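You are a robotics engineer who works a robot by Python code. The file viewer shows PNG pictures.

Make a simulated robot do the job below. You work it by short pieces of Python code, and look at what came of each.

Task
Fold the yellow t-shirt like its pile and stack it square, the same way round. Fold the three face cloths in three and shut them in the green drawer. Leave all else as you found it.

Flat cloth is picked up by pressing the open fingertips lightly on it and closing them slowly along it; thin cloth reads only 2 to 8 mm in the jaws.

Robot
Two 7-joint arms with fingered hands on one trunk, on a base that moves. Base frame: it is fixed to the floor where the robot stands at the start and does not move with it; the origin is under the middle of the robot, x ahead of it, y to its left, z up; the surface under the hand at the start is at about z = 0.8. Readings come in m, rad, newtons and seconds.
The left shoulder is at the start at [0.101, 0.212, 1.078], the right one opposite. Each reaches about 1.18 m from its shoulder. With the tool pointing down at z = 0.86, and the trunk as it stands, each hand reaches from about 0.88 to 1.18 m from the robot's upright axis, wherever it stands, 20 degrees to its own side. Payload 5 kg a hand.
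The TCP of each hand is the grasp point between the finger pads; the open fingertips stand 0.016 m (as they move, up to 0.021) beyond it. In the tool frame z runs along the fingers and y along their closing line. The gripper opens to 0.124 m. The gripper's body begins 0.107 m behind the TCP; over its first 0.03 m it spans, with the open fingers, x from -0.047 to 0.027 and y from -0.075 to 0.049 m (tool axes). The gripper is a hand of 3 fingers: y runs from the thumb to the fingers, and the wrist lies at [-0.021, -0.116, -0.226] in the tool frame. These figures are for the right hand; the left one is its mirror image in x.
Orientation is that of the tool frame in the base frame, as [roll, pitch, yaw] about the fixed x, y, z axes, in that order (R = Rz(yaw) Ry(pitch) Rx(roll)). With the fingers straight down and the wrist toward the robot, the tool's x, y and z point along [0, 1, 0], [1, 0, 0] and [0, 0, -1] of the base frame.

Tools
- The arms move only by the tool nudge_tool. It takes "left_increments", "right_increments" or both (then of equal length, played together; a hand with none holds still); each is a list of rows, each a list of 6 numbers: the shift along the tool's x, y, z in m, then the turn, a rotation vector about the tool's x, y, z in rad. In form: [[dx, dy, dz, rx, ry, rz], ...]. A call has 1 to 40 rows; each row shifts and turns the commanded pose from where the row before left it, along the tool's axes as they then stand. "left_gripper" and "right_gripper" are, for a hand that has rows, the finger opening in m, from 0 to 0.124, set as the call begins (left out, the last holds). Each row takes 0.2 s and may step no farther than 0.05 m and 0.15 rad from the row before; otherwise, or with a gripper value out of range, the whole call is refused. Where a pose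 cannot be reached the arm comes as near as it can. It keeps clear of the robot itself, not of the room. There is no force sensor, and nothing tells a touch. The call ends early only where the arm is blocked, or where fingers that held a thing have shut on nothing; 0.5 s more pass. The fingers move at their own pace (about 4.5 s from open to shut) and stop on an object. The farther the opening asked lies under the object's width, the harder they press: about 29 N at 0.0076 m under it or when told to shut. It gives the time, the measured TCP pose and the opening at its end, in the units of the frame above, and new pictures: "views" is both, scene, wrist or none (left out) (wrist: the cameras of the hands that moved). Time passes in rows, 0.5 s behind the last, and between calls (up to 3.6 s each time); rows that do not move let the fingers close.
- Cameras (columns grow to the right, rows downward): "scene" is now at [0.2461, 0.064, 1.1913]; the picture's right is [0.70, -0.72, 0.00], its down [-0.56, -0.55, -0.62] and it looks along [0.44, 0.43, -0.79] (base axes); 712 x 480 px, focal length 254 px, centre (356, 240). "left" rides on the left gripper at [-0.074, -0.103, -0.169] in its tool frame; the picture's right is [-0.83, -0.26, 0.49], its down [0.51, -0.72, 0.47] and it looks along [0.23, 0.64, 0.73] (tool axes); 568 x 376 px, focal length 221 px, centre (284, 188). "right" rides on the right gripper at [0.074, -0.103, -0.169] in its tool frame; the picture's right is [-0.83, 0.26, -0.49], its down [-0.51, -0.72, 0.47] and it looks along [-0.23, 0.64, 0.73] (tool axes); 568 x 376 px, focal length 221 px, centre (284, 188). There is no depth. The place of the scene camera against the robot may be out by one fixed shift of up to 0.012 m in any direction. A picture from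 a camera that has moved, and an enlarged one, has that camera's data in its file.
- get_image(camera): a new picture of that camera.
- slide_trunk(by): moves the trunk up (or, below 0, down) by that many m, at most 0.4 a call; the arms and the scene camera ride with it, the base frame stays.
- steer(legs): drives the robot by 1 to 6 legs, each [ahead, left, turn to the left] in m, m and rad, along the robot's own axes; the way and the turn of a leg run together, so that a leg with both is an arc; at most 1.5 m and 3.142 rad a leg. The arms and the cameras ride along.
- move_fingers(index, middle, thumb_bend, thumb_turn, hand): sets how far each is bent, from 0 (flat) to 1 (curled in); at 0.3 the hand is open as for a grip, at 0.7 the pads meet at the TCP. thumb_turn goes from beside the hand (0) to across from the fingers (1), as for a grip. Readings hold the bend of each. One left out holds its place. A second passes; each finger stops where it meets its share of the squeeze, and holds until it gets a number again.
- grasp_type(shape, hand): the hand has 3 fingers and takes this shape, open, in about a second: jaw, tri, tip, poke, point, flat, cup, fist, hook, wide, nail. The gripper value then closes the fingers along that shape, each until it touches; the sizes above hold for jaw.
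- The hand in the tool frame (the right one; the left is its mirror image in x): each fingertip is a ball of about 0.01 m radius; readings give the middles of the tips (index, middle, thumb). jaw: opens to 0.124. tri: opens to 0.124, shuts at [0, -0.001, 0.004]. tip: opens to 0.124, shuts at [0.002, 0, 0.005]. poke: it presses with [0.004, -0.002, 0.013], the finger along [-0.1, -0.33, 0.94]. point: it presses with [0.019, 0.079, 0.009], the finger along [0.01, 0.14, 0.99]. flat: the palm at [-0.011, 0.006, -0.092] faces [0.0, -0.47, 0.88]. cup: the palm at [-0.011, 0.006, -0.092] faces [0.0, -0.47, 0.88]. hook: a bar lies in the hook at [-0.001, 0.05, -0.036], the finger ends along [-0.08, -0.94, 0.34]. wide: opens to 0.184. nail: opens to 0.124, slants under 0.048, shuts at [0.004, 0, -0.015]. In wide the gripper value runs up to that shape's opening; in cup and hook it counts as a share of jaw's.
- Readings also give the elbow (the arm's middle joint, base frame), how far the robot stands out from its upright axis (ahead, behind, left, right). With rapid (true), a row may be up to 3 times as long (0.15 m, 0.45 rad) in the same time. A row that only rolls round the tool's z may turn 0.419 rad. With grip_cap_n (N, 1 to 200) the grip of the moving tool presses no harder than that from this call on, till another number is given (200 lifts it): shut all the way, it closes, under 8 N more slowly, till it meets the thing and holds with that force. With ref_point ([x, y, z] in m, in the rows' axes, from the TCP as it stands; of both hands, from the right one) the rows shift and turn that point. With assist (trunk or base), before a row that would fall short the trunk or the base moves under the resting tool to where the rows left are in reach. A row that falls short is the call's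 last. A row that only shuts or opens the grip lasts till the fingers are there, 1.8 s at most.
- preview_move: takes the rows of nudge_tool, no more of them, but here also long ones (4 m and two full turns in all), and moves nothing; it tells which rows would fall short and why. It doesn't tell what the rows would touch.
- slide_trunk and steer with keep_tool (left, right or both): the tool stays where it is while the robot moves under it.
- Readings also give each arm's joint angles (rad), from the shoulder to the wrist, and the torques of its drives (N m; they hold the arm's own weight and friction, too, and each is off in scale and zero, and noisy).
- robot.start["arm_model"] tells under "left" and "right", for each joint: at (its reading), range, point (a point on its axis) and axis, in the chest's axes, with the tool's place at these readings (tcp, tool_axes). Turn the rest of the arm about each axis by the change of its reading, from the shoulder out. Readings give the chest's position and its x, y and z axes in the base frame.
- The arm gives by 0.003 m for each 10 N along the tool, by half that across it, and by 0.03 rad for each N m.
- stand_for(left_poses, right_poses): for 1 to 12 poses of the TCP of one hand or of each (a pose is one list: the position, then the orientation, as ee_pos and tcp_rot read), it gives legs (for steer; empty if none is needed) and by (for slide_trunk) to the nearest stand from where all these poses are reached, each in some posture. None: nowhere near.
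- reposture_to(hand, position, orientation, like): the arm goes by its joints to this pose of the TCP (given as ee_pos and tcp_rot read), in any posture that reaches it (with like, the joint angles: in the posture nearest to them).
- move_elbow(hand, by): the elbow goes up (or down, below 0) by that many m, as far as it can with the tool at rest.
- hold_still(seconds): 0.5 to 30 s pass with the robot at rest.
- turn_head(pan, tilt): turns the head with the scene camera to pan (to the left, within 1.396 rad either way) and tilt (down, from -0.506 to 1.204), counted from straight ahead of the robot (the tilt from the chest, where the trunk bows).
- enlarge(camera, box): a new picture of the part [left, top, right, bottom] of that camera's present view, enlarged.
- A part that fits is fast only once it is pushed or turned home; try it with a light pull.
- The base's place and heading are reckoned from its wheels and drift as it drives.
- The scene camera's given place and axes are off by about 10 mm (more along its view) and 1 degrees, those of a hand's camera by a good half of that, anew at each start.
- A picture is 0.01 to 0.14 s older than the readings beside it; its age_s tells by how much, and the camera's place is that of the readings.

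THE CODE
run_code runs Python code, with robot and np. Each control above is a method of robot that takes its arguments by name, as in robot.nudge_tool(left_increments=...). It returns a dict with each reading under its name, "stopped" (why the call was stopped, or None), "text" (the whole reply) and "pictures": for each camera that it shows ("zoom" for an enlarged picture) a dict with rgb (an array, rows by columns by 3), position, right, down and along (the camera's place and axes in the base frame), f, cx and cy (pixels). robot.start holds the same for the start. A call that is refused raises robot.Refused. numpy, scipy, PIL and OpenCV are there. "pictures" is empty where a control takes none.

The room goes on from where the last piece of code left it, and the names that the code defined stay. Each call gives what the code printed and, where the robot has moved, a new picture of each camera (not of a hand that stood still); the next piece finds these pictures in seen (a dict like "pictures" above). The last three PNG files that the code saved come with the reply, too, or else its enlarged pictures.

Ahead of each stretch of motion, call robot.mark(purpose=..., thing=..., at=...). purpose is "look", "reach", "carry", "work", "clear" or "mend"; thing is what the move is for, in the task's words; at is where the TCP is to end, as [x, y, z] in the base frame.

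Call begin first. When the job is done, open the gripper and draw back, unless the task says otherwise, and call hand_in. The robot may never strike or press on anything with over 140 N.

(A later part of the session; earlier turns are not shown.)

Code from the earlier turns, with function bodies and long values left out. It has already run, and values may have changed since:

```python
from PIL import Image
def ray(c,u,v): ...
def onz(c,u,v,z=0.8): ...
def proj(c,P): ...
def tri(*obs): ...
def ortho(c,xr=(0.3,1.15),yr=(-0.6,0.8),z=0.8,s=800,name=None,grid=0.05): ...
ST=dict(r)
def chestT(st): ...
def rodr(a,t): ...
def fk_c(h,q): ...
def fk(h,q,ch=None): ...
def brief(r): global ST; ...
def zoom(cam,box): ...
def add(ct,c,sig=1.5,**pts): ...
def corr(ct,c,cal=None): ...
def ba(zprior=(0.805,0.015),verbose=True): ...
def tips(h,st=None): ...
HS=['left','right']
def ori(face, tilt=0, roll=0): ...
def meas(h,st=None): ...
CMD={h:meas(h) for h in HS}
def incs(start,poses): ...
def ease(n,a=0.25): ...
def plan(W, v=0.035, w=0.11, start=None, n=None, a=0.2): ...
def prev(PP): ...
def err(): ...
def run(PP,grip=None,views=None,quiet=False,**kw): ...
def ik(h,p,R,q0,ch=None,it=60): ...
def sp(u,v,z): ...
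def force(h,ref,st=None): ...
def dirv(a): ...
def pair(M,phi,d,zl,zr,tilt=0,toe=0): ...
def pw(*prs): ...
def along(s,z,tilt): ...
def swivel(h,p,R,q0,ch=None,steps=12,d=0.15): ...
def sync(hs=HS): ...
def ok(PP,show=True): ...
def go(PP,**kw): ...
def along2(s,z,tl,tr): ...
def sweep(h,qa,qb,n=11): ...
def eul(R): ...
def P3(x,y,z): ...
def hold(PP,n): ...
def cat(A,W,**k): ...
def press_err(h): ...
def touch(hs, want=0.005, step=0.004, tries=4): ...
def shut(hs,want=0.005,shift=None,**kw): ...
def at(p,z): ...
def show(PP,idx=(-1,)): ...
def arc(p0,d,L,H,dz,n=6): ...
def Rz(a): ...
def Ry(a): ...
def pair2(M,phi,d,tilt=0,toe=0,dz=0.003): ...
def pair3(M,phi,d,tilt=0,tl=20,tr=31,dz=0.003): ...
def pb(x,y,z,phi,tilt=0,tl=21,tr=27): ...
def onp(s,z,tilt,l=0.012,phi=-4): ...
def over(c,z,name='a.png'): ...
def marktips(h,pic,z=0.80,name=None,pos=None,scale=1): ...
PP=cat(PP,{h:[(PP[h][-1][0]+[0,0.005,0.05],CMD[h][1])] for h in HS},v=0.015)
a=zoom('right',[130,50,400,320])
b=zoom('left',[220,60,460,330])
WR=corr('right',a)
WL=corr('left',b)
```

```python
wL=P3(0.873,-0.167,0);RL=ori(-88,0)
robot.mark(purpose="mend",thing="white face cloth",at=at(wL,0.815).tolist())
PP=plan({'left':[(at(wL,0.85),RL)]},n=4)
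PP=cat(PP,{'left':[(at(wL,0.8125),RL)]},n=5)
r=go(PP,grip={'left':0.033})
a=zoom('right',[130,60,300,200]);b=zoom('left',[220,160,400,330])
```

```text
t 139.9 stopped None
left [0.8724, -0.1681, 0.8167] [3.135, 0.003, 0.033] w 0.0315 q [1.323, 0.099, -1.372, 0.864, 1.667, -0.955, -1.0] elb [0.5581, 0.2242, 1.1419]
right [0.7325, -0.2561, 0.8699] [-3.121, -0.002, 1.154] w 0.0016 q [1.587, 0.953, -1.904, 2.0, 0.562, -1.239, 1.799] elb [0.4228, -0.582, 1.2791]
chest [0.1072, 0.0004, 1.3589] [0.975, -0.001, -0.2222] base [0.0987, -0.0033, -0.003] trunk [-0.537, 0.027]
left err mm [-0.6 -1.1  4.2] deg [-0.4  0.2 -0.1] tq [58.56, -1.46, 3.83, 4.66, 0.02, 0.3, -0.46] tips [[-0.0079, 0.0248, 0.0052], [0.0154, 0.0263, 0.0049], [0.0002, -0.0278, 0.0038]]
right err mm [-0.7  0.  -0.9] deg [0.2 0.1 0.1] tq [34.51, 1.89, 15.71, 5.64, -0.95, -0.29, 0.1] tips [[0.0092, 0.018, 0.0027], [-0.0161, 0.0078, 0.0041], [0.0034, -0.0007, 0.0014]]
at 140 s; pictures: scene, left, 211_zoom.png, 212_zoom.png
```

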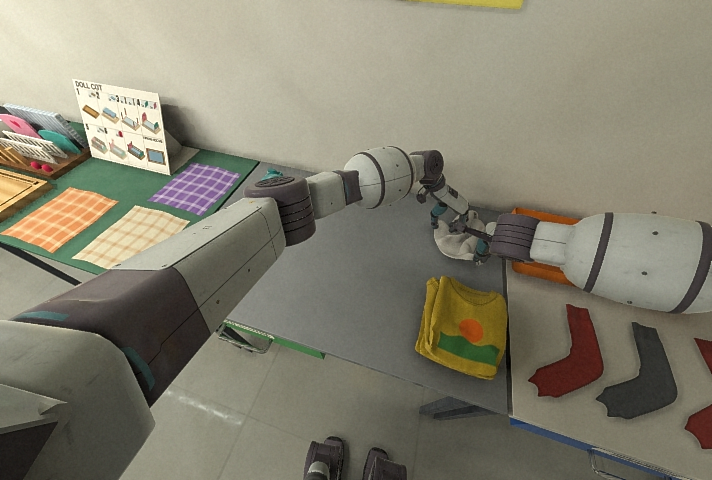

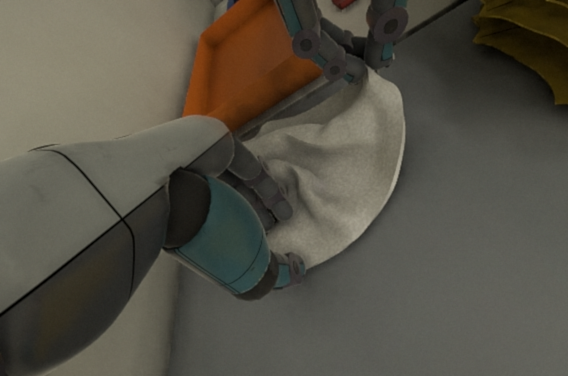

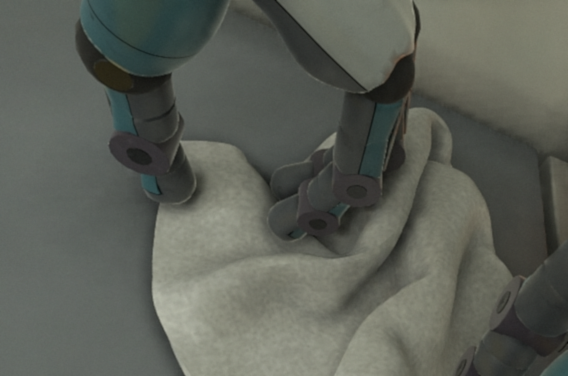

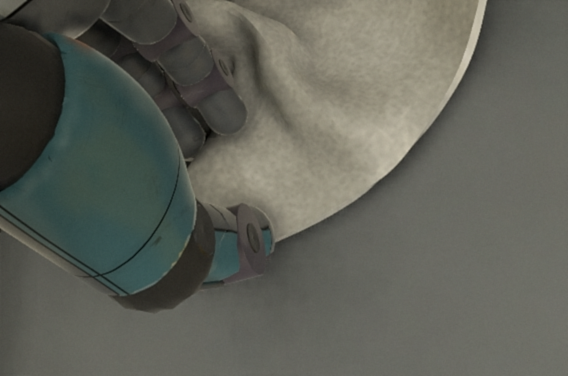

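```python
CMD_keep=CMD['left']
PP=hold(plan({'left':[(at(wL,0.8138),ori(-88,2))]},n=2),6)
r=go(PP,grip={'left':0})
a=zoom('right',[130,60,300,200])
PP=plan({'left':[(at(wL,0.868)+[-0.003,0.003,0],ori(-88,2))]},v=0.015)
r=go(PP)
b=zoom('right',[130,50,400,320]);c=zoom('left',[220,60,460,330])
```

```text
t 142.0 stopped None
left [0.8723, -0.1685, 0.8165] [3.1, 0.002, 0.033] w 0.0 q [1.319, 0.113, -1.375, 0.874, 1.707, -0.932, -1.028] elb [0.557, 0.2311, 1.1403]
right [0.7328, -0.256, 0.8709] [-3.122, -0.002, 1.155] w 0.0016 q [1.588, 0.955, -1.904, 2.002, 0.562, -1.241, 1.799] elb [0.4228, -0.582, 1.2791]
chest [0.1077, 0.0005, 1.3583] [0.9745, -0.001, -0.2243] base [0.0987, -0.0033, -0.003] trunk [-0.537, 0.027]
left err mm [-0.7 -1.5  2.7] deg [-0.4  0.1 -0.1] tq [63.49, -1.82, 4.58, 4.06, 0.08, 0.62, -0.41] tips [[-0.007, 0.0125, 0.0044], [0.0158, 0.0083, 0.0049], [-0.0003, -0.0092, 0.0038]]
right err mm [-0.4  0.1  0.1] deg [0.2 0.1 0.2] tq [34.88, 3.08, 15.46, 4.52, -0.86, -0.34, 0.19] tips [[0.0092, 0.018, 0.0027], [-0.0161, 0.0078, 0.0041], [0.0034, -0.0007, 0.0014]]
t 143.5 stopped None
left [0.8694, -0.164, 0.8675] [3.105, 0.0, 0.033] w 0.0 q [1.363, 0.168, -1.367, 1.002, 1.672, -0.967, -0.918] elb [0.565, 0.2571, 1.1591]
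right [0.7333, -0.2562, 0.8705] [-3.121, -0.002, 1.154] w 0.0016 q [1.588, 0.955, -1.902, 2.004, 0.562, -1.243, 1.798] elb [0.423, -0.583, 1.2789]
chest [0.1087, 0.0003, 1.3582] [0.9743, -0.001, -0.2251] base [0.0987, -0.0033, -0.003] trunk [-0.537, 0.027]
left err mm [-0.6  0.  -0.5] deg [-0.1 -0.  -0.1] tq [70.8, -3.29, 8.17, 8.08, 1.68, 0.98, -0.29] tips [[-0.007, 0.0125, 0.0044], [0.0173, 0.008, 0.0054], [-0.0005, -0.0086, 0.0035]]
right err mm [ 0.1 -0.1 -0.3] deg [0.2 0.1 0.1] tq [35.34, 2.24, 14.98, 4.34, -0.91, -0.4, -0.03] tips [[0.0092, 0.018, 0.0027], [-0.0163, 0.0074, 0.0044], [0.0034, -0.0007, 0.0014]]
at 144 s; pictures: scene, left, 216_zoom.png, 219_zoom.png, 220_zoom.png
```

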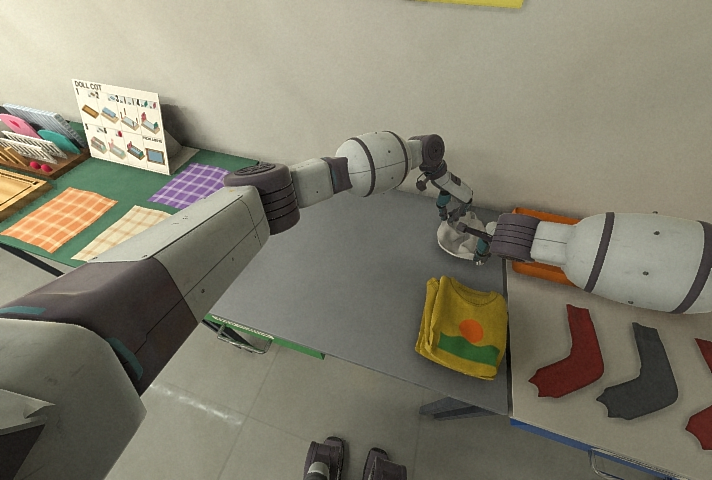

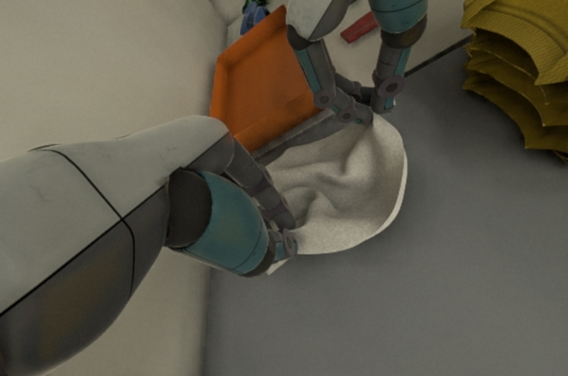

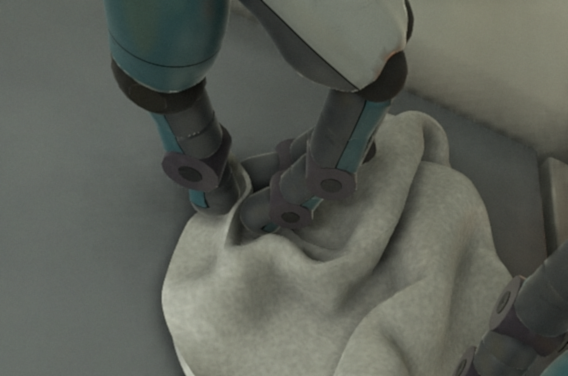

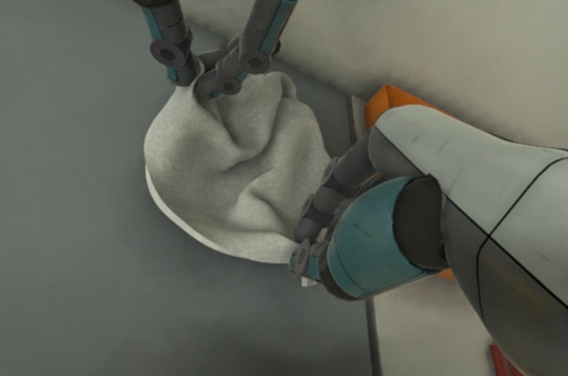

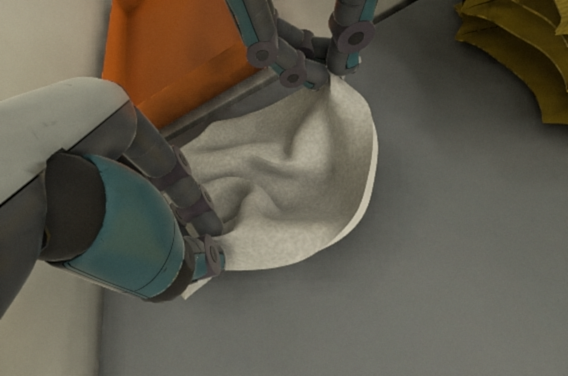

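```python
FT=-5.5
robot.mark(purpose="work",thing="white face cloth",at=[0.84,-0.03,1.09])
PP=plan({'left':[(P3(0.865,-0.115,0.96),ori(-68,0)),(P3(0.865,0.02,1.06),ori(-32,0)),(P3(0.86,0.167,1.09),ori(-12,0))],
         'right':[(P3(0.75,-0.245,0.963),ori(-18,0)),(P3(0.805,-0.155,1.063),ori(-8,0)),(P3(0.841,-0.027,1.093),ori(0,0))]},v=0.03)
r=go(PP)
c=zoom('scene',[290,90,470,260]);Cw=corr('scene',c)
```

```text
t 147.6 stopped None
left [0.8594, 0.1679, 1.0891] [-3.14, 0.0, 1.361] w 0.0 q [1.602, 0.853, -1.4, 1.813, 0.997, -1.159, 0.822] elb [0.4641, 0.5489, 1.295]
right [0.8407, -0.0266, 1.0927] [-3.138, -0.003, 1.569] w 0.0015 q [1.859, 0.59, -1.728, 1.822, 0.958, -1.258, 1.374] elb [0.544, -0.449, 1.375]
chest [0.1081, 0.0007, 1.359] [0.9749, -0.001, -0.2225] base [0.0987, -0.0033, -0.003] trunk [-0.537, 0.027]
left err mm [-0.6  0.9 -0.9] deg [ 0.   0.1 -0. ] tq [57.91, 4.93, 11.61, 0.6, -0.81, 1.25, -0.32] tips [[-0.0074, 0.0107, 0.0041], [0.0178, 0.0095, 0.0053], [0.0023, -0.0075, 0.0031]]
right err mm [-0.3  0.4 -0.3] deg [ 0.2  0.2 -0.1] tq [44.33, -0.7, 18.95, -0.05, -1.08, 0.38, 0.19] tips [[0.0081, 0.0191, 0.003], [-0.0161, 0.0053, 0.0037], [0.0042, -0.0009, 0.002]]
at 148 s; pictures: scene, right, left, 224_zoom.png
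```

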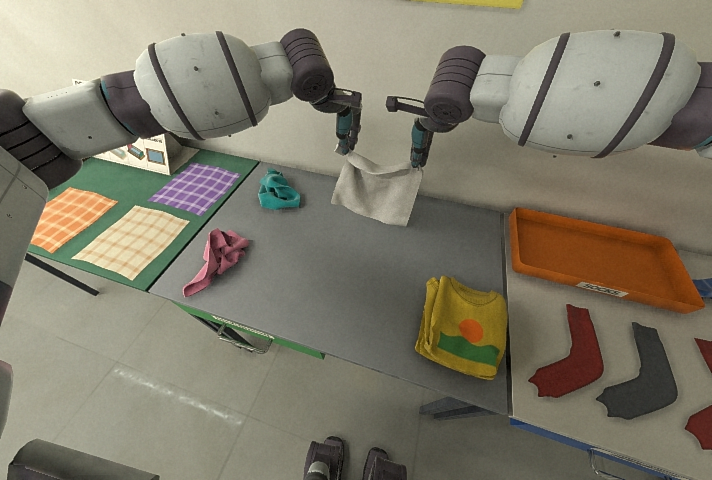

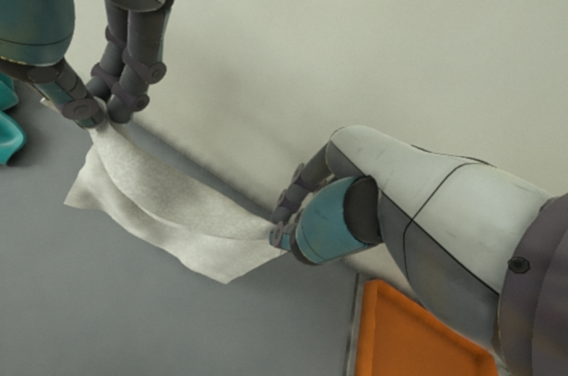

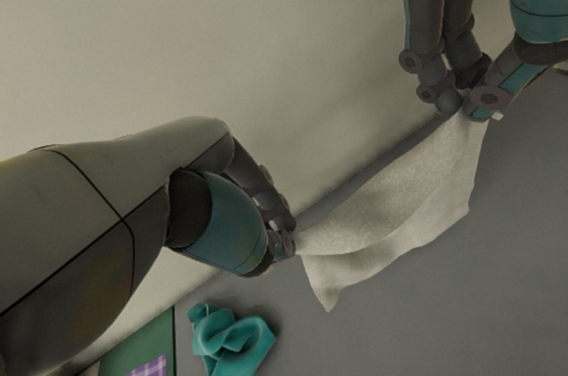

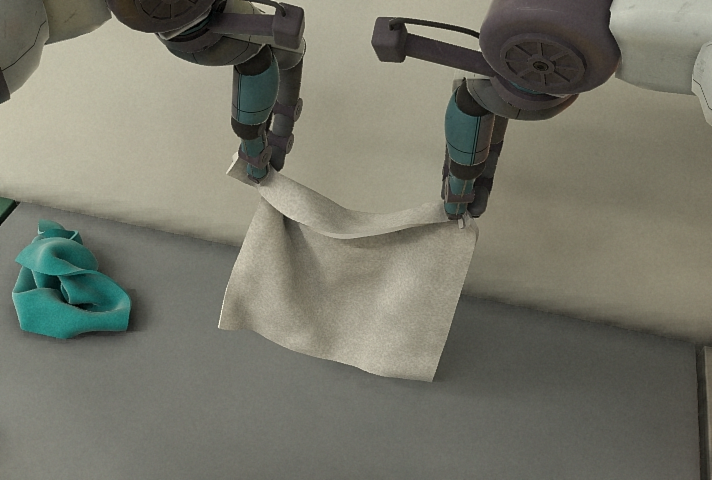

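```python
cr=corr('right',seen['right']);cl=corr('left',seen['left'])
BL,e1=tri((Cw,219,328),(cr,64,204),(cl,329,311));BR,e2=tri((Cw,433,381),(cr,225,283),(cl,469,212))
print(BL,e1,BR,e2,np.linalg.norm(BL-BR))
print('lip',tri((Cw,348,238),(cr,165,221),(cl,380,247)))
print('cornerL',tri((Cw,227,172),(cr,41,101)),'cornerR',tri((Cw,462,228),(cl,498,119)))
a=zoom('right',[30,80,310,300]);b=zoom('left',[260,80,530,325]);c=zoom('scene',[320,125,435,235])
```

```text
[0.84074008 0.22189249 0.87073079] [0.0001, 0.0018, 0.0018] [ 0.83853908 -0.04386833  0.8380781 ] [0.0022, 0.0032, 0.0026] 0.2677682952434969
lip (array([0.82397663, 0.08553691, 1.03580062]), [0.0127, 0.009, 0.0205])
cornerL (array([0.84986074, 0.19909803, 1.08035084]), [0.0016, 0.0016]) cornerR (array([ 0.83529464, -0.03199508,  1.06160606]), [0.0011, 0.0011])
at 150 s; pictures: 226_zoom.png, 227_zoom.png, 228_zoom.png
```

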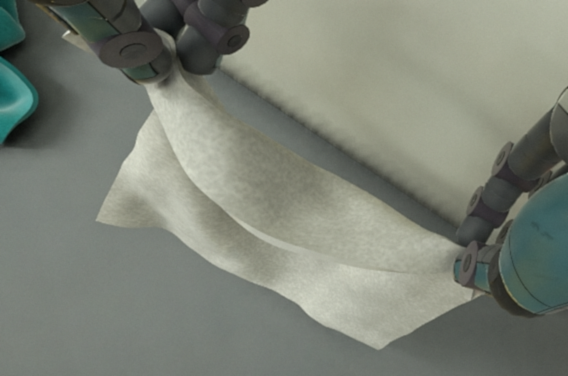

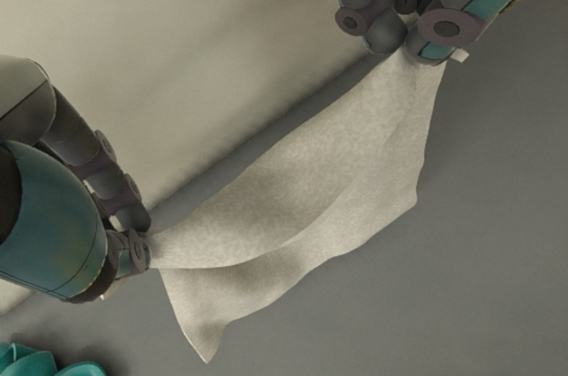

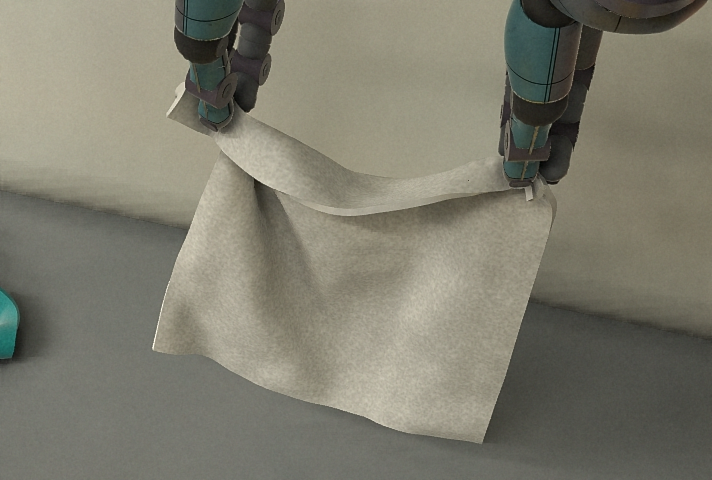

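```python
fT=dirv(FT);lT=dirv(FT+90)
def two(M,s,zl,zr,d,tilt=0,ds=0,toe=3):
    # s: distance toward the robot from M; ds: extra for the left hand
    M=P3(M[0],M[1],0)-fT*s
    return (M+lT*d/2-fT*ds+[0,0,zl],ori(FT-toe,tilt)),(M-lT*d/2+[0,0,zr],ori(FT+toe,tilt))
Mw=(0.84,0.07);dW=0.226
PP=plan(pw(two(Mw,0,1.045,1.078,dW),two(Mw,0.03,1.015,1.048,dW),two(Mw,0.13,0.93,0.963,dW),two(Mw,0.225,0.853,0.886,dW)),v=0.022)
r=go(PP)
c=zoom('scene',[300,195,440,310]);Cw=corr('scene',c)
def top(c,z=0.80,xr=(0.5,0.92),yr=(-0.12,0.30),name='a.png',s=1900): return ortho(c,z=z,xr=xr,yr=yr,s=s,name=name,grid=0.02 if (xr[1]-xr[0])<0.45 else 0.05)
top(Cw);Image.fromarray(c['rgb']).save('b.png')
```

```text
t 154.0 stopped None
left [0.6256, 0.2026, 0.8525] [3.14, 0.002, 1.421] w 0.0 q [1.169, 1.103, -1.562, 2.218, 0.356, -1.051, 1.295] elb [0.3289, 0.6231, 1.2078]
right [0.6046, -0.0196, 0.8856] [3.14, -0.005, 1.53] w 0.0011 q [1.555, 0.611, -1.95, 2.238, 0.443, -1.473, 1.89] elb [0.5231, -0.4589, 1.2432]
chest [0.1084, 0.0003, 1.3581] [0.9744, -0.001, -0.2247] base [0.0987, -0.0033, -0.003] trunk [-0.537, 0.027]
left err mm [-1.3 -1.4 -0.5] deg [-0.1 -0.1 -0.1] tq [35.96, 22.8, 7.64, 7.12, -1.44, -0.07, -0.47] tips [[-0.0074, 0.0107, 0.0041], [0.0178, 0.0095, 0.0053], [0.0023, -0.0075, 0.0031]]
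right err mm [-0.6  1.3 -0.4] deg [ 0.3 -0.1  0.2] tq [34.99, 2.41, 14.1, 7.28, -0.87, -1.43, -0.14] tips [[0.0081, 0.0191, 0.003], [-0.0161, 0.0053, 0.0037], [0.0042, -0.0009, 0.002]]
at 154 s; pictures: scene, right, left, a.png, b.png
```

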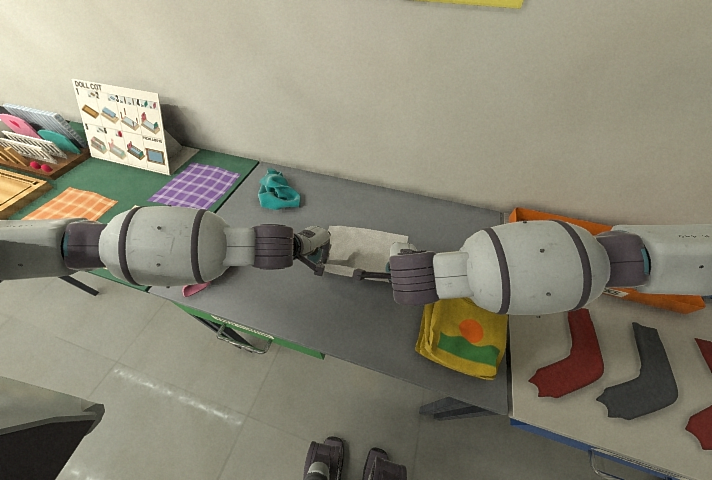

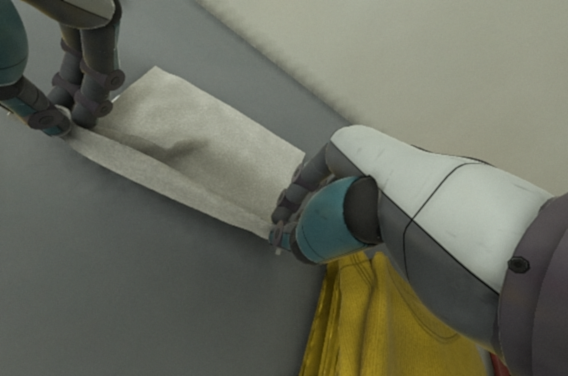

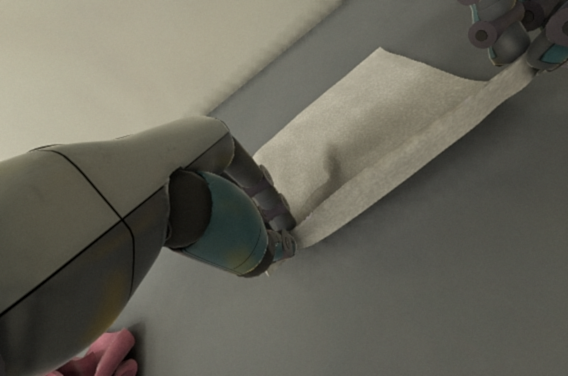

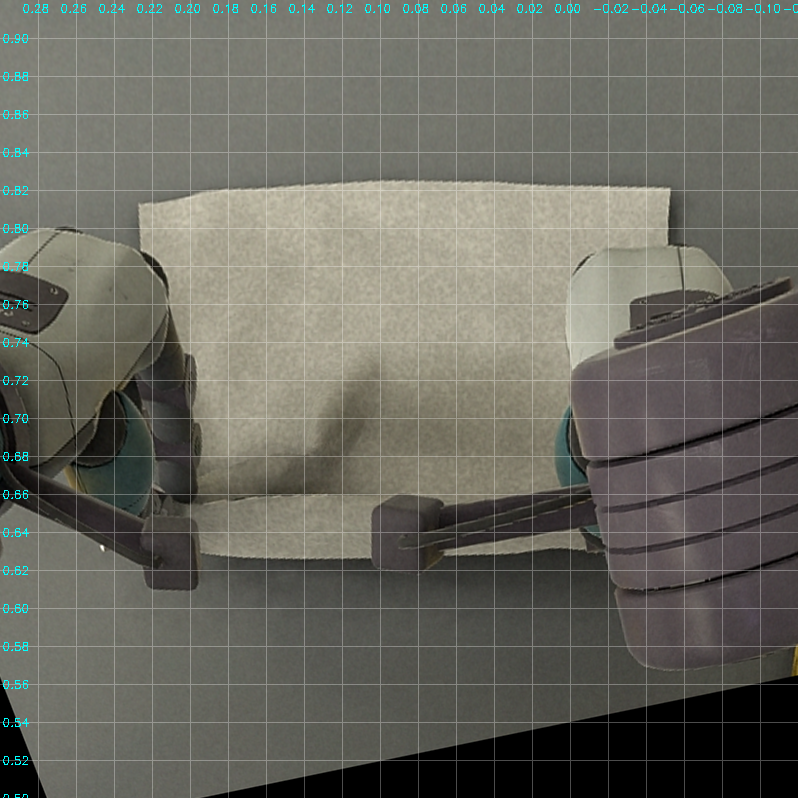

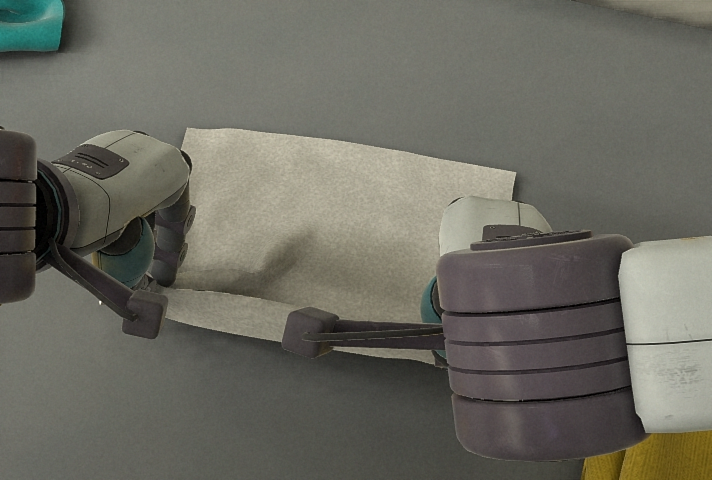

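```python
PP=plan({'left':[(P3(0.636,0.199,0.848),ori(-4,-14)),(P3(0.648,0.196,0.836),ori(-2,-28)),(P3(0.654,0.195,0.828),ori(-2,-35))],
         'right':[(P3(0.640,-0.025,0.876),ori(0,-14)),(P3(0.672,-0.029,0.852),ori(2,-28)),(P3(0.684,-0.030,0.834),ori(2,-35))]},v=0.015,w=0.09)
r=go(PP)
c=zoom('scene',[300,195,440,310]);a=zoom('right',[20,60,330,300]);b=zoom('left',[240,20,560,300])
```

```text
t 156.2 stopped None
left [0.6527, 0.194, 0.8277] [-2.53, 0.005, 1.537] w 0.0 q [1.342, 0.867, -1.571, 1.813, 1.166, -1.286, 0.972] elb [0.4309, 0.553, 1.205]
right [0.6837, -0.0288, 0.8339] [-2.529, 0.0, 1.609] w 0.0001 q [1.587, 0.524, -1.866, 1.674, 1.3, -1.187, 1.196] elb [0.548, -0.4209, 1.253]
chest [0.1082, 0.0004, 1.3581] [0.9744, -0.001, -0.2246] base [0.0987, -0.0033, -0.003] trunk [-0.537, 0.027]
left err mm [-1.3 -1.  -0.3] deg [-0.3  0.1  0.1] tq [49.83, 14.65, 8.73, 4.67, -0.38, 0.08, -0.48] tips [[-0.0077, 0.0097, 0.0041], [0.0161, 0.0092, 0.0055], [0.0015, -0.0078, 0.0031]]
right err mm [-0.3  1.2 -0.1] deg [-0.   0.1  0.2] tq [43.56, 2.35, 15.67, 1.96, -0.41, -0.45, -0.17] tips [[0.008, 0.0188, 0.0034], [-0.0144, -0.0019, 0.0002], [0.0032, 0.0005, 0.0024]]
at 156 s; pictures: scene, right, left, 235_zoom.png, 236_zoom.png, 237_zoom.png
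```

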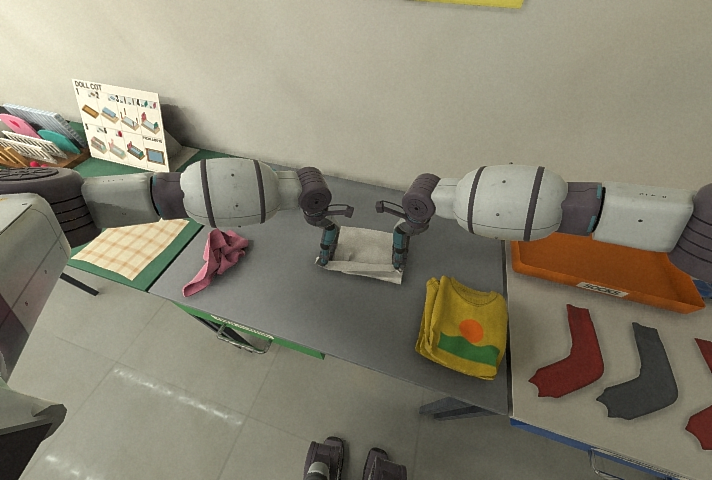

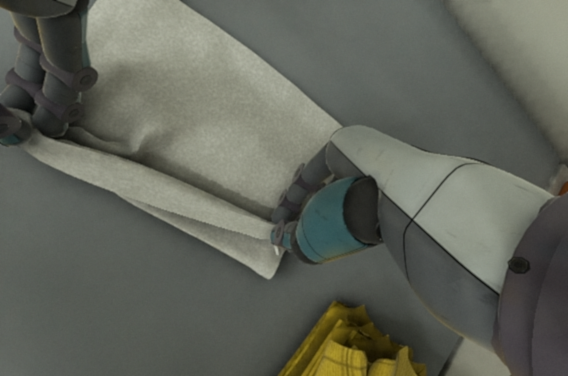

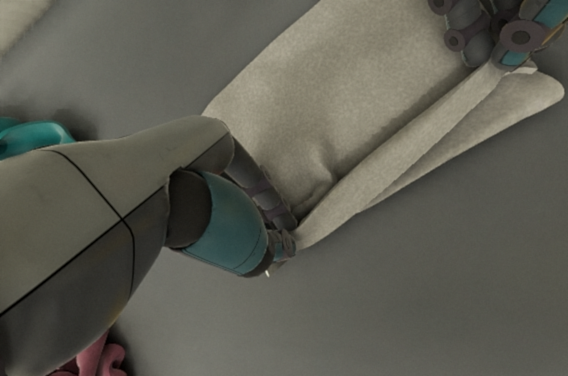

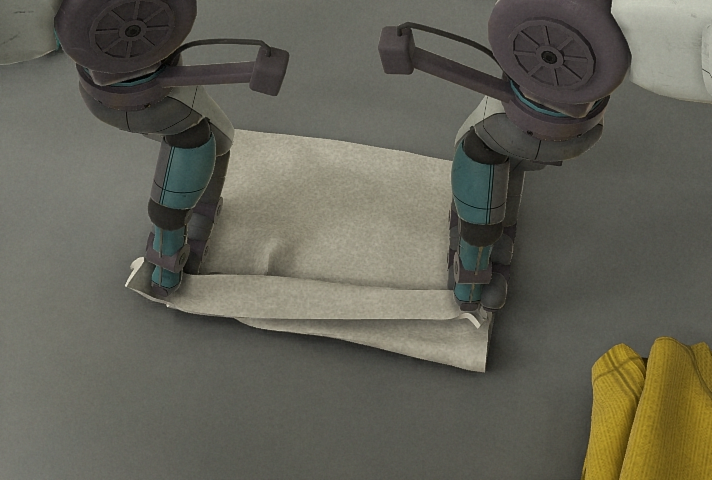

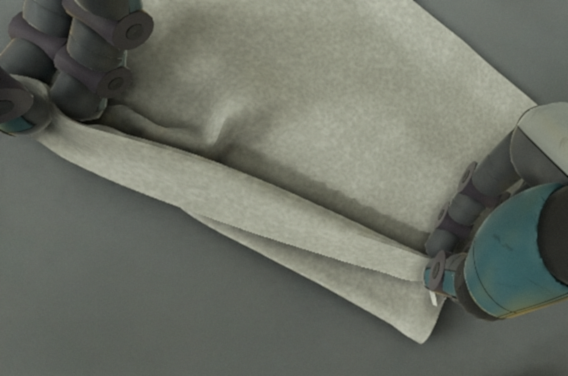

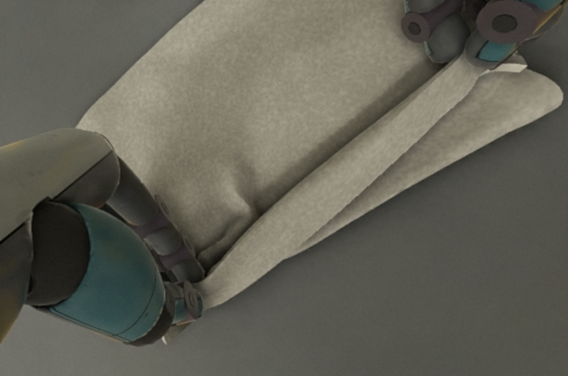

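```python
robot.mark(purpose="clear",thing="white face cloth",at=[0.70,-0.03,0.86])
PP=plan({h:[(CMD[h][0]+[0.006,0,0.016],CMD[h][1])] for h in HS},n=7,a=0.05)
r=go(PP,grip={'left':0.04,'right':0.04})
c=zoom('scene',[300,195,440,310]);a=zoom('right',[20,60,330,300]);b=zoom('left',[240,20,560,300])
```

```text
t 158.1 stopped None
left [0.6596, 0.1944, 0.8429] [-2.53, 0.003, 1.536] w 0.0418 q [1.358, 0.867, -1.559, 1.817, 1.182, -1.309, 0.965] elb [0.4339, 0.554, 1.211]
right [0.6909, -0.0297, 0.8498] [-2.531, 0.002, 1.609] w 0.0406 q [1.604, 0.527, -1.852, 1.676, 1.316, -1.206, 1.185] elb [0.5488, -0.4219, 1.2612]
chest [0.1087, 0.0003, 1.3581] [0.9743, -0.001, -0.2251] base [0.0987, -0.0033, -0.003] trunk [-0.537, 0.027]
left err mm [-0.4 -0.6 -1.1] deg [-0.2  0.   0. ] tq [51.48, 12.46, 10.03, 5.42, 0.17, 0.54, -0.4] tips [[-0.0079, 0.0311, 0.0054], [0.0161, 0.0305, 0.0048], [0.0002, -0.0313, 0.0035]]
right err mm [ 0.9  0.3 -0.2] deg [-0.1 -0.   0.2] tq [44.61, 1.02, 16.94, 3.55, 0.01, 0.22, -0.09] tips [[0.0085, 0.0299, 0.0048], [-0.0157, 0.0285, 0.0056], [0.0001, -0.0324, 0.0032]]
at 158 s; pictures: scene, right, left, 241_zoom.png, 242_zoom.png, 243_zoom.png
```

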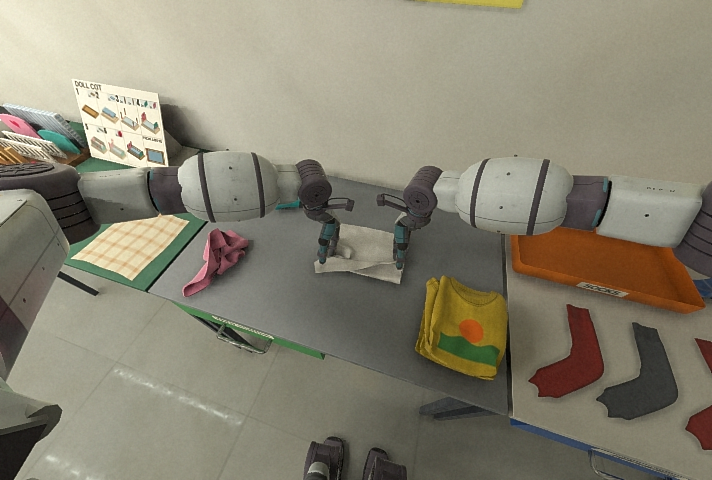

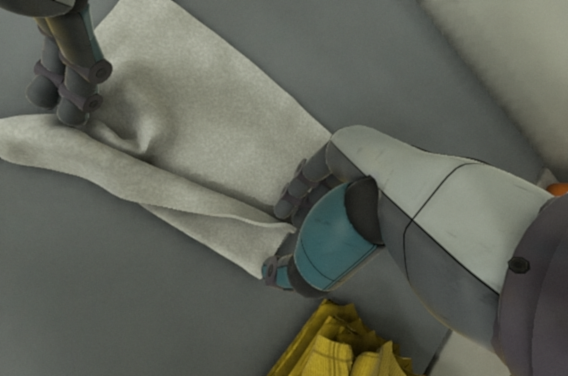

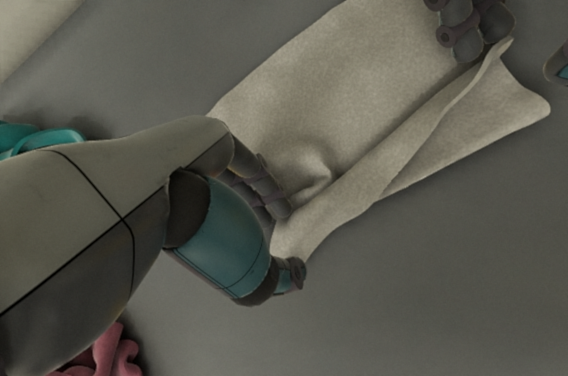

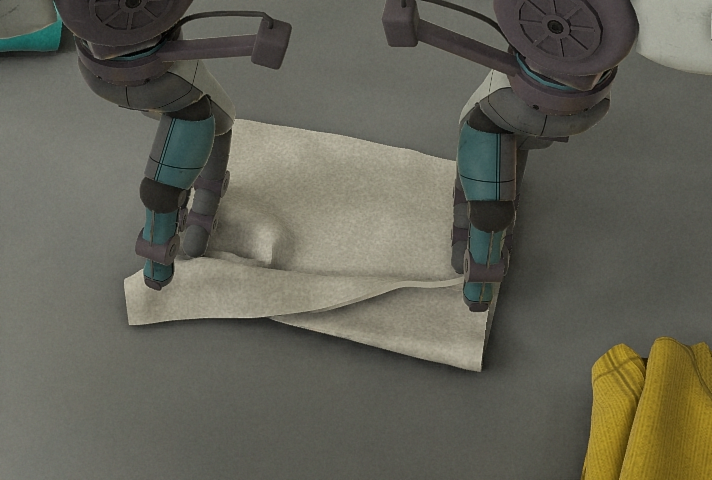

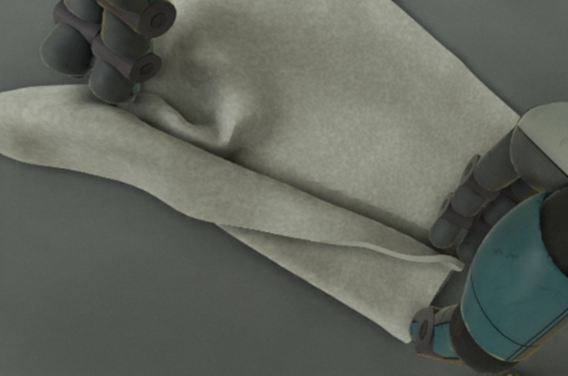

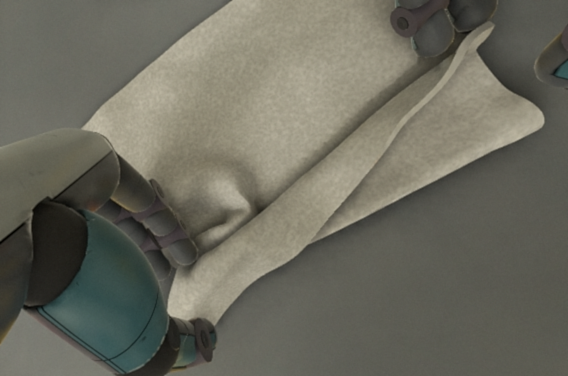

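```python
Cw=corr('scene',c);cr=corr('right',a);cl=corr('left',b)
a2=zoom('right',[0,90,150,220]);cr2=corr('right',a2)
print('TR',tri((cr,462,267),(cl,491,25)))
print('edge',tri((Cw,400,288),(cr,360,245),(cl,405,118)))
print('foldR',tri((Cw,481,371),(cl,543,122),(cr,407,343)))
print('cross',tri((Cw,272,318),(cr,215,222),(cl,305,245)))
print('TL',onz(Cw,129,325,0.80),onz(Cw,129,325,0.81),'side',onz(Cw,124,280,0.815))
top(Cw,z=0.803);Image.fromarray(a2['rgb']).save('b.png')
print(tips('left'),tips('right'))
```

```text
TR (array([ 0.69866629, -0.05447644,  0.80179173]), [0.0024, 0.0024])
edge (array([0.67722339, 0.02338903, 0.82230209]), [0.0019, 0.0029, 0.0027])
foldR (array([ 0.63136561, -0.044227  ,  0.80340649]), [0.0023, 0.004, 0.0051])
cross (array([0.64115724, 0.11006695, 0.80396069]), [0.005, 0.0061, 0.0013])
TL [0.61738986 0.21880544 0.8       ] [0.61217667 0.21592077 0.81      ] side [0.64588489 0.22949634 0.815     ]
[[0.68167142 0.18566006 0.82064588]
 [0.6823598  0.20965304 0.82140962]
 [0.63198927 0.19560661 0.85800535]] [[ 0.71230632 -0.02041779  0.8287071 ]
 [ 0.71162606 -0.04466112  0.82890275]
 [ 0.66253535 -0.03065216  0.86575462]]
at 158 s; pictures: a.png, b.png
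```

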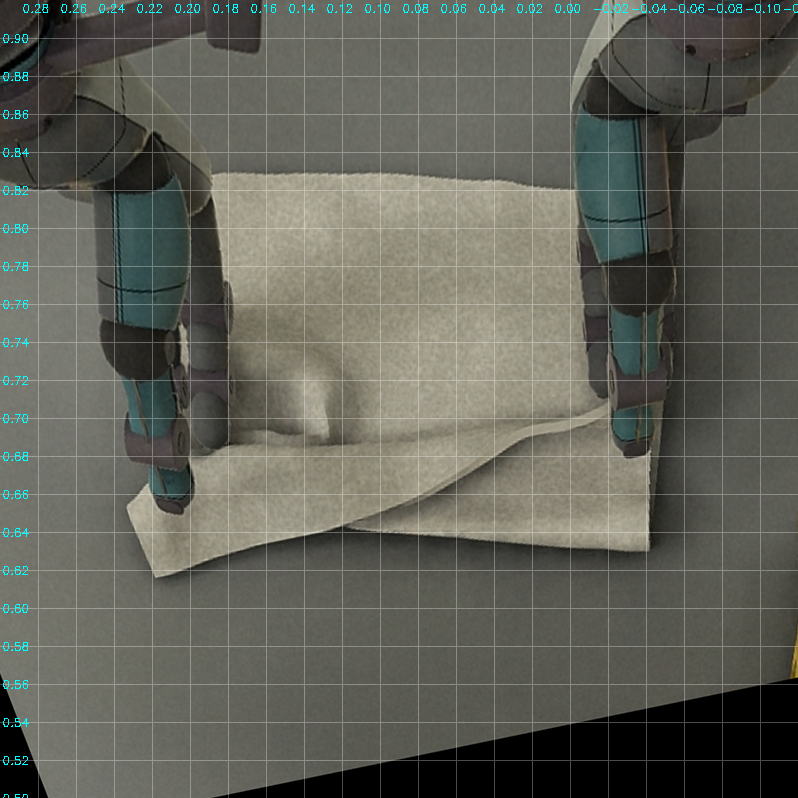

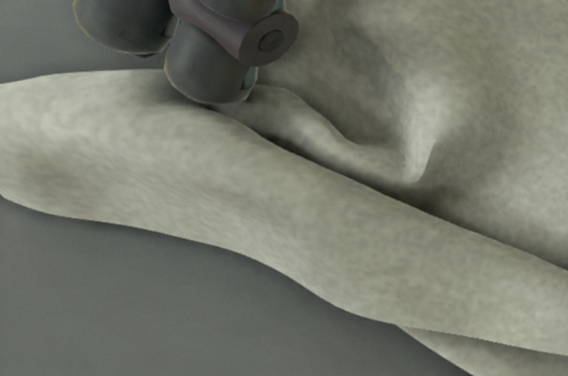

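```python
robot.mark(purpose="mend",thing="white face cloth",at=[0.646,0.202,0.817])
wL=P3(0.646,0.202,0);RL=ori(10,6)
PP=plan({'left':[(P3(0.652,0.20,0.85),ori(4,-12)),(at(wL,0.835),RL),(at(wL,0.8135),RL)],
         'right':[(P3(0.692,-0.029,0.85),ori(0,-18)),(P3(0.692,-0.028,0.838),ori(-4,-6)),(P3(0.692,-0.028,0.8245),ori(-4,-4))]},v=0.008,w=0.12)
r=go(PP,grip={'left':0.027,'right':0.027})
c=zoom('scene',[300,225,430,300]);a=zoom('right',[180,160,330,300]);b=zoom('left',[220,170,380,300])
```

```text
t 162.0 stopped None
left [0.6458, 0.2006, 0.8175] [3.039, 0.005, 1.743] w 0.0253 q [1.112, 0.99, -1.6, 2.159, 0.127, -1.285, 1.669] elb [0.355, 0.5919, 1.1681]
right [0.6929, -0.0276, 0.8247] [-3.066, 0.0, 1.501] w 0.0264 q [1.539, 0.572, -1.944, 1.946, 0.548, -1.251, 1.778] elb [0.5301, -0.4431, 1.234]
chest [0.1075, -0.0001, 1.3586] [0.9748, -0.0009, -0.2232] base [0.0987, -0.0033, -0.003] trunk [-0.537, 0.027]
left err mm [-0.2 -1.4  4. ] deg [-0.3  0.1 -0.1] tq [29.67, 17.41, 3.72, 7.32, -0.35, 0.66, -0.38] tips [[-0.0097, 0.0224, 0.0047], [0.0163, 0.0224, 0.0048], [-0.0004, -0.0242, 0.0037]]
right err mm [0.9 0.4 0.2] deg [0.  0.3 0. ] tq [38.57, 0.98, 15.37, 5.28, -0.96, -0.17, 0.05] tips [[0.0074, 0.0229, 0.0048], [-0.0153, 0.0231, 0.0051], [0.0, -0.0245, 0.0037]]
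at 162 s; pictures: scene, right, left, 248_zoom.png, 249_zoom.png, 250_zoom.png
```

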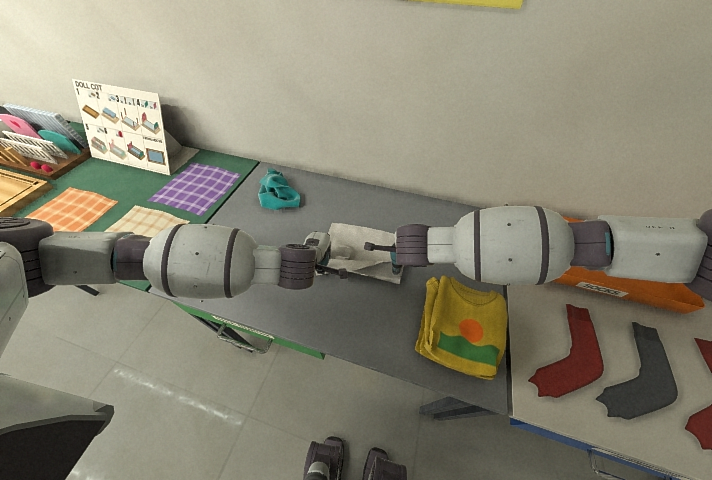

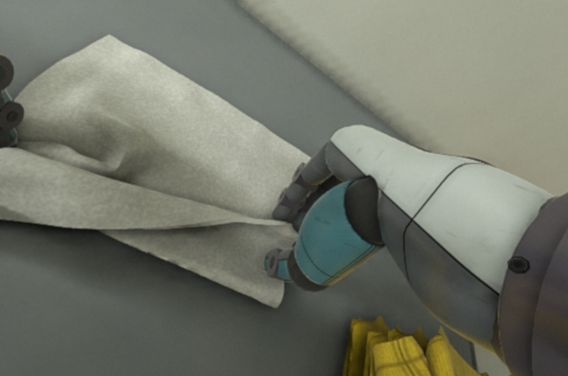

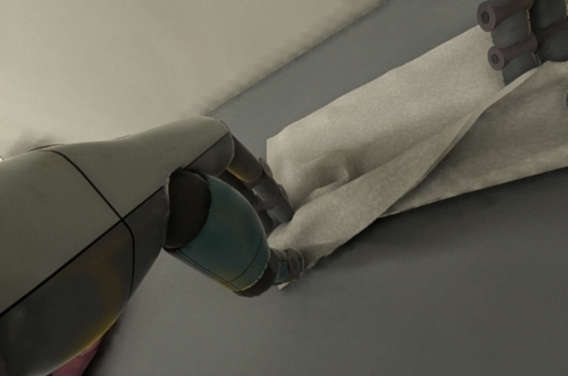

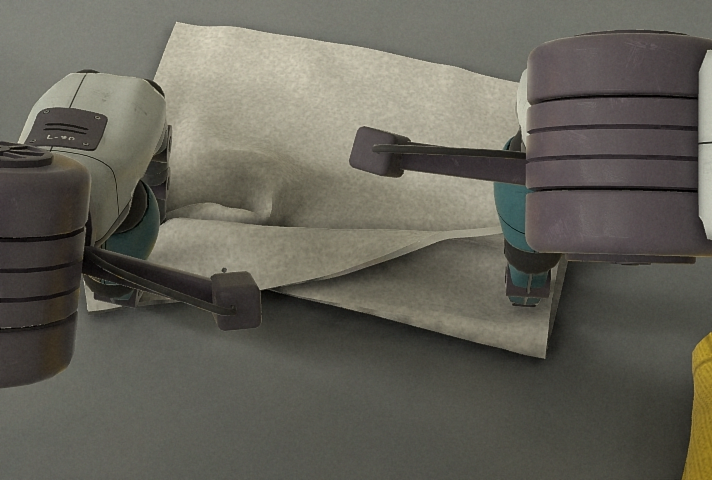

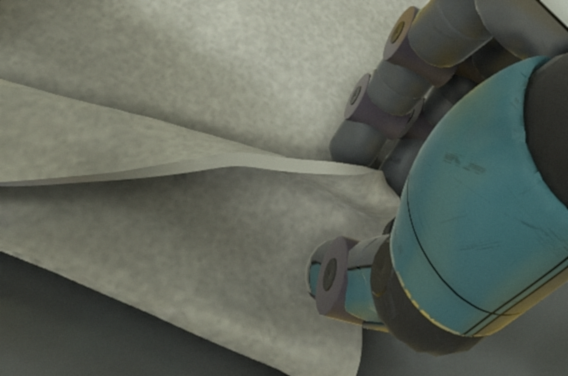

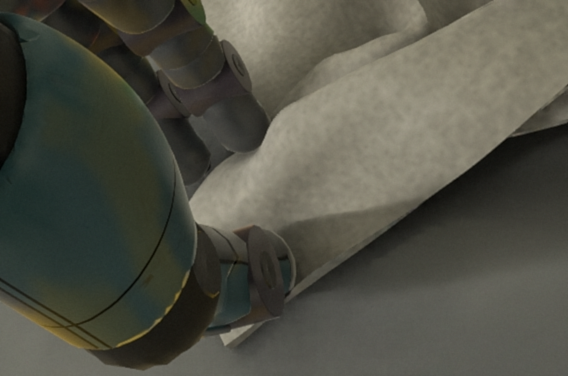

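```python
def tippose(h,tip,R,k=2): return tip-R@np.array(ST[h+'_fingertips'][k]),R
th=CMD['left'][0]+CMD['left'][1]@np.array(ST['left_fingertips'][2])+[0,0,0.001]
PP=plan({'left':[tippose('left',th,ori(8,22))],'right':[CMD['right']]},n=4)
PP=hold(PP,1)
PP=cat(PP,{'left':[tippose('left',th+[-0.036,-0.004,0],ori(3,18)),tippose('left',th+[-0.040,-0.005,0],ori(2,1))],
           'right':[(P3(0.672,-0.028,0.855),ori(-2,-4)),(P3(0.655,-0.028,0.868),ori(0,-2))]},v=0.009,w=0.1)
r=go(PP,grip={'right':0})
c=zoom('scene',[300,225,430,300]);a=zoom('right',[20,130,330,330]);b=zoom('left',[220,170,380,300])
```

```text
t 165.4 stopped None
left [0.6074, 0.1933, 0.8155] [3.121, 0.002, 1.606] w 0.0281 q [1.159, 1.033, -1.667, 2.211, 0.199, -1.194, 1.574] elb [0.3479, 0.604, 1.1871]
right [0.6559, -0.0276, 0.868] [-3.106, -0.003, 1.573] w 0.0 q [1.581, 0.621, -1.951, 2.105, 0.508, -1.311, 1.778] elb [0.524, -0.463, 1.253]
chest [0.108, -0.0001, 1.3584] [0.9746, -0.0009, -0.2241] base [0.0986, -0.0033, -0.003] trunk [-0.537, 0.027]
left err mm [ 0.5 -0.4  3.1] deg [-0.1 -0.2  0. ] tq [30.81, 17.19, 4.49, 7.87, -0.21, 0.21, -0.43] tips [[-0.0078, 0.0198, 0.0042], [0.016, 0.02, 0.0038], [-0.0005, -0.021, 0.0032]]
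right err mm [0.9 0.4 0. ] deg [0.2 0.  0.1] tq [38.5, 0.88, 14.91, 6.95, -1.03, -0.49, 0.06] tips [[0.0093, 0.0059, 0.006], [-0.0162, 0.0002, 0.0041], [0.0007, -0.0107, 0.0044]]
at 166 s; pictures: scene, right, left, 254_zoom.png, 255_zoom.png, 256_zoom.png
```

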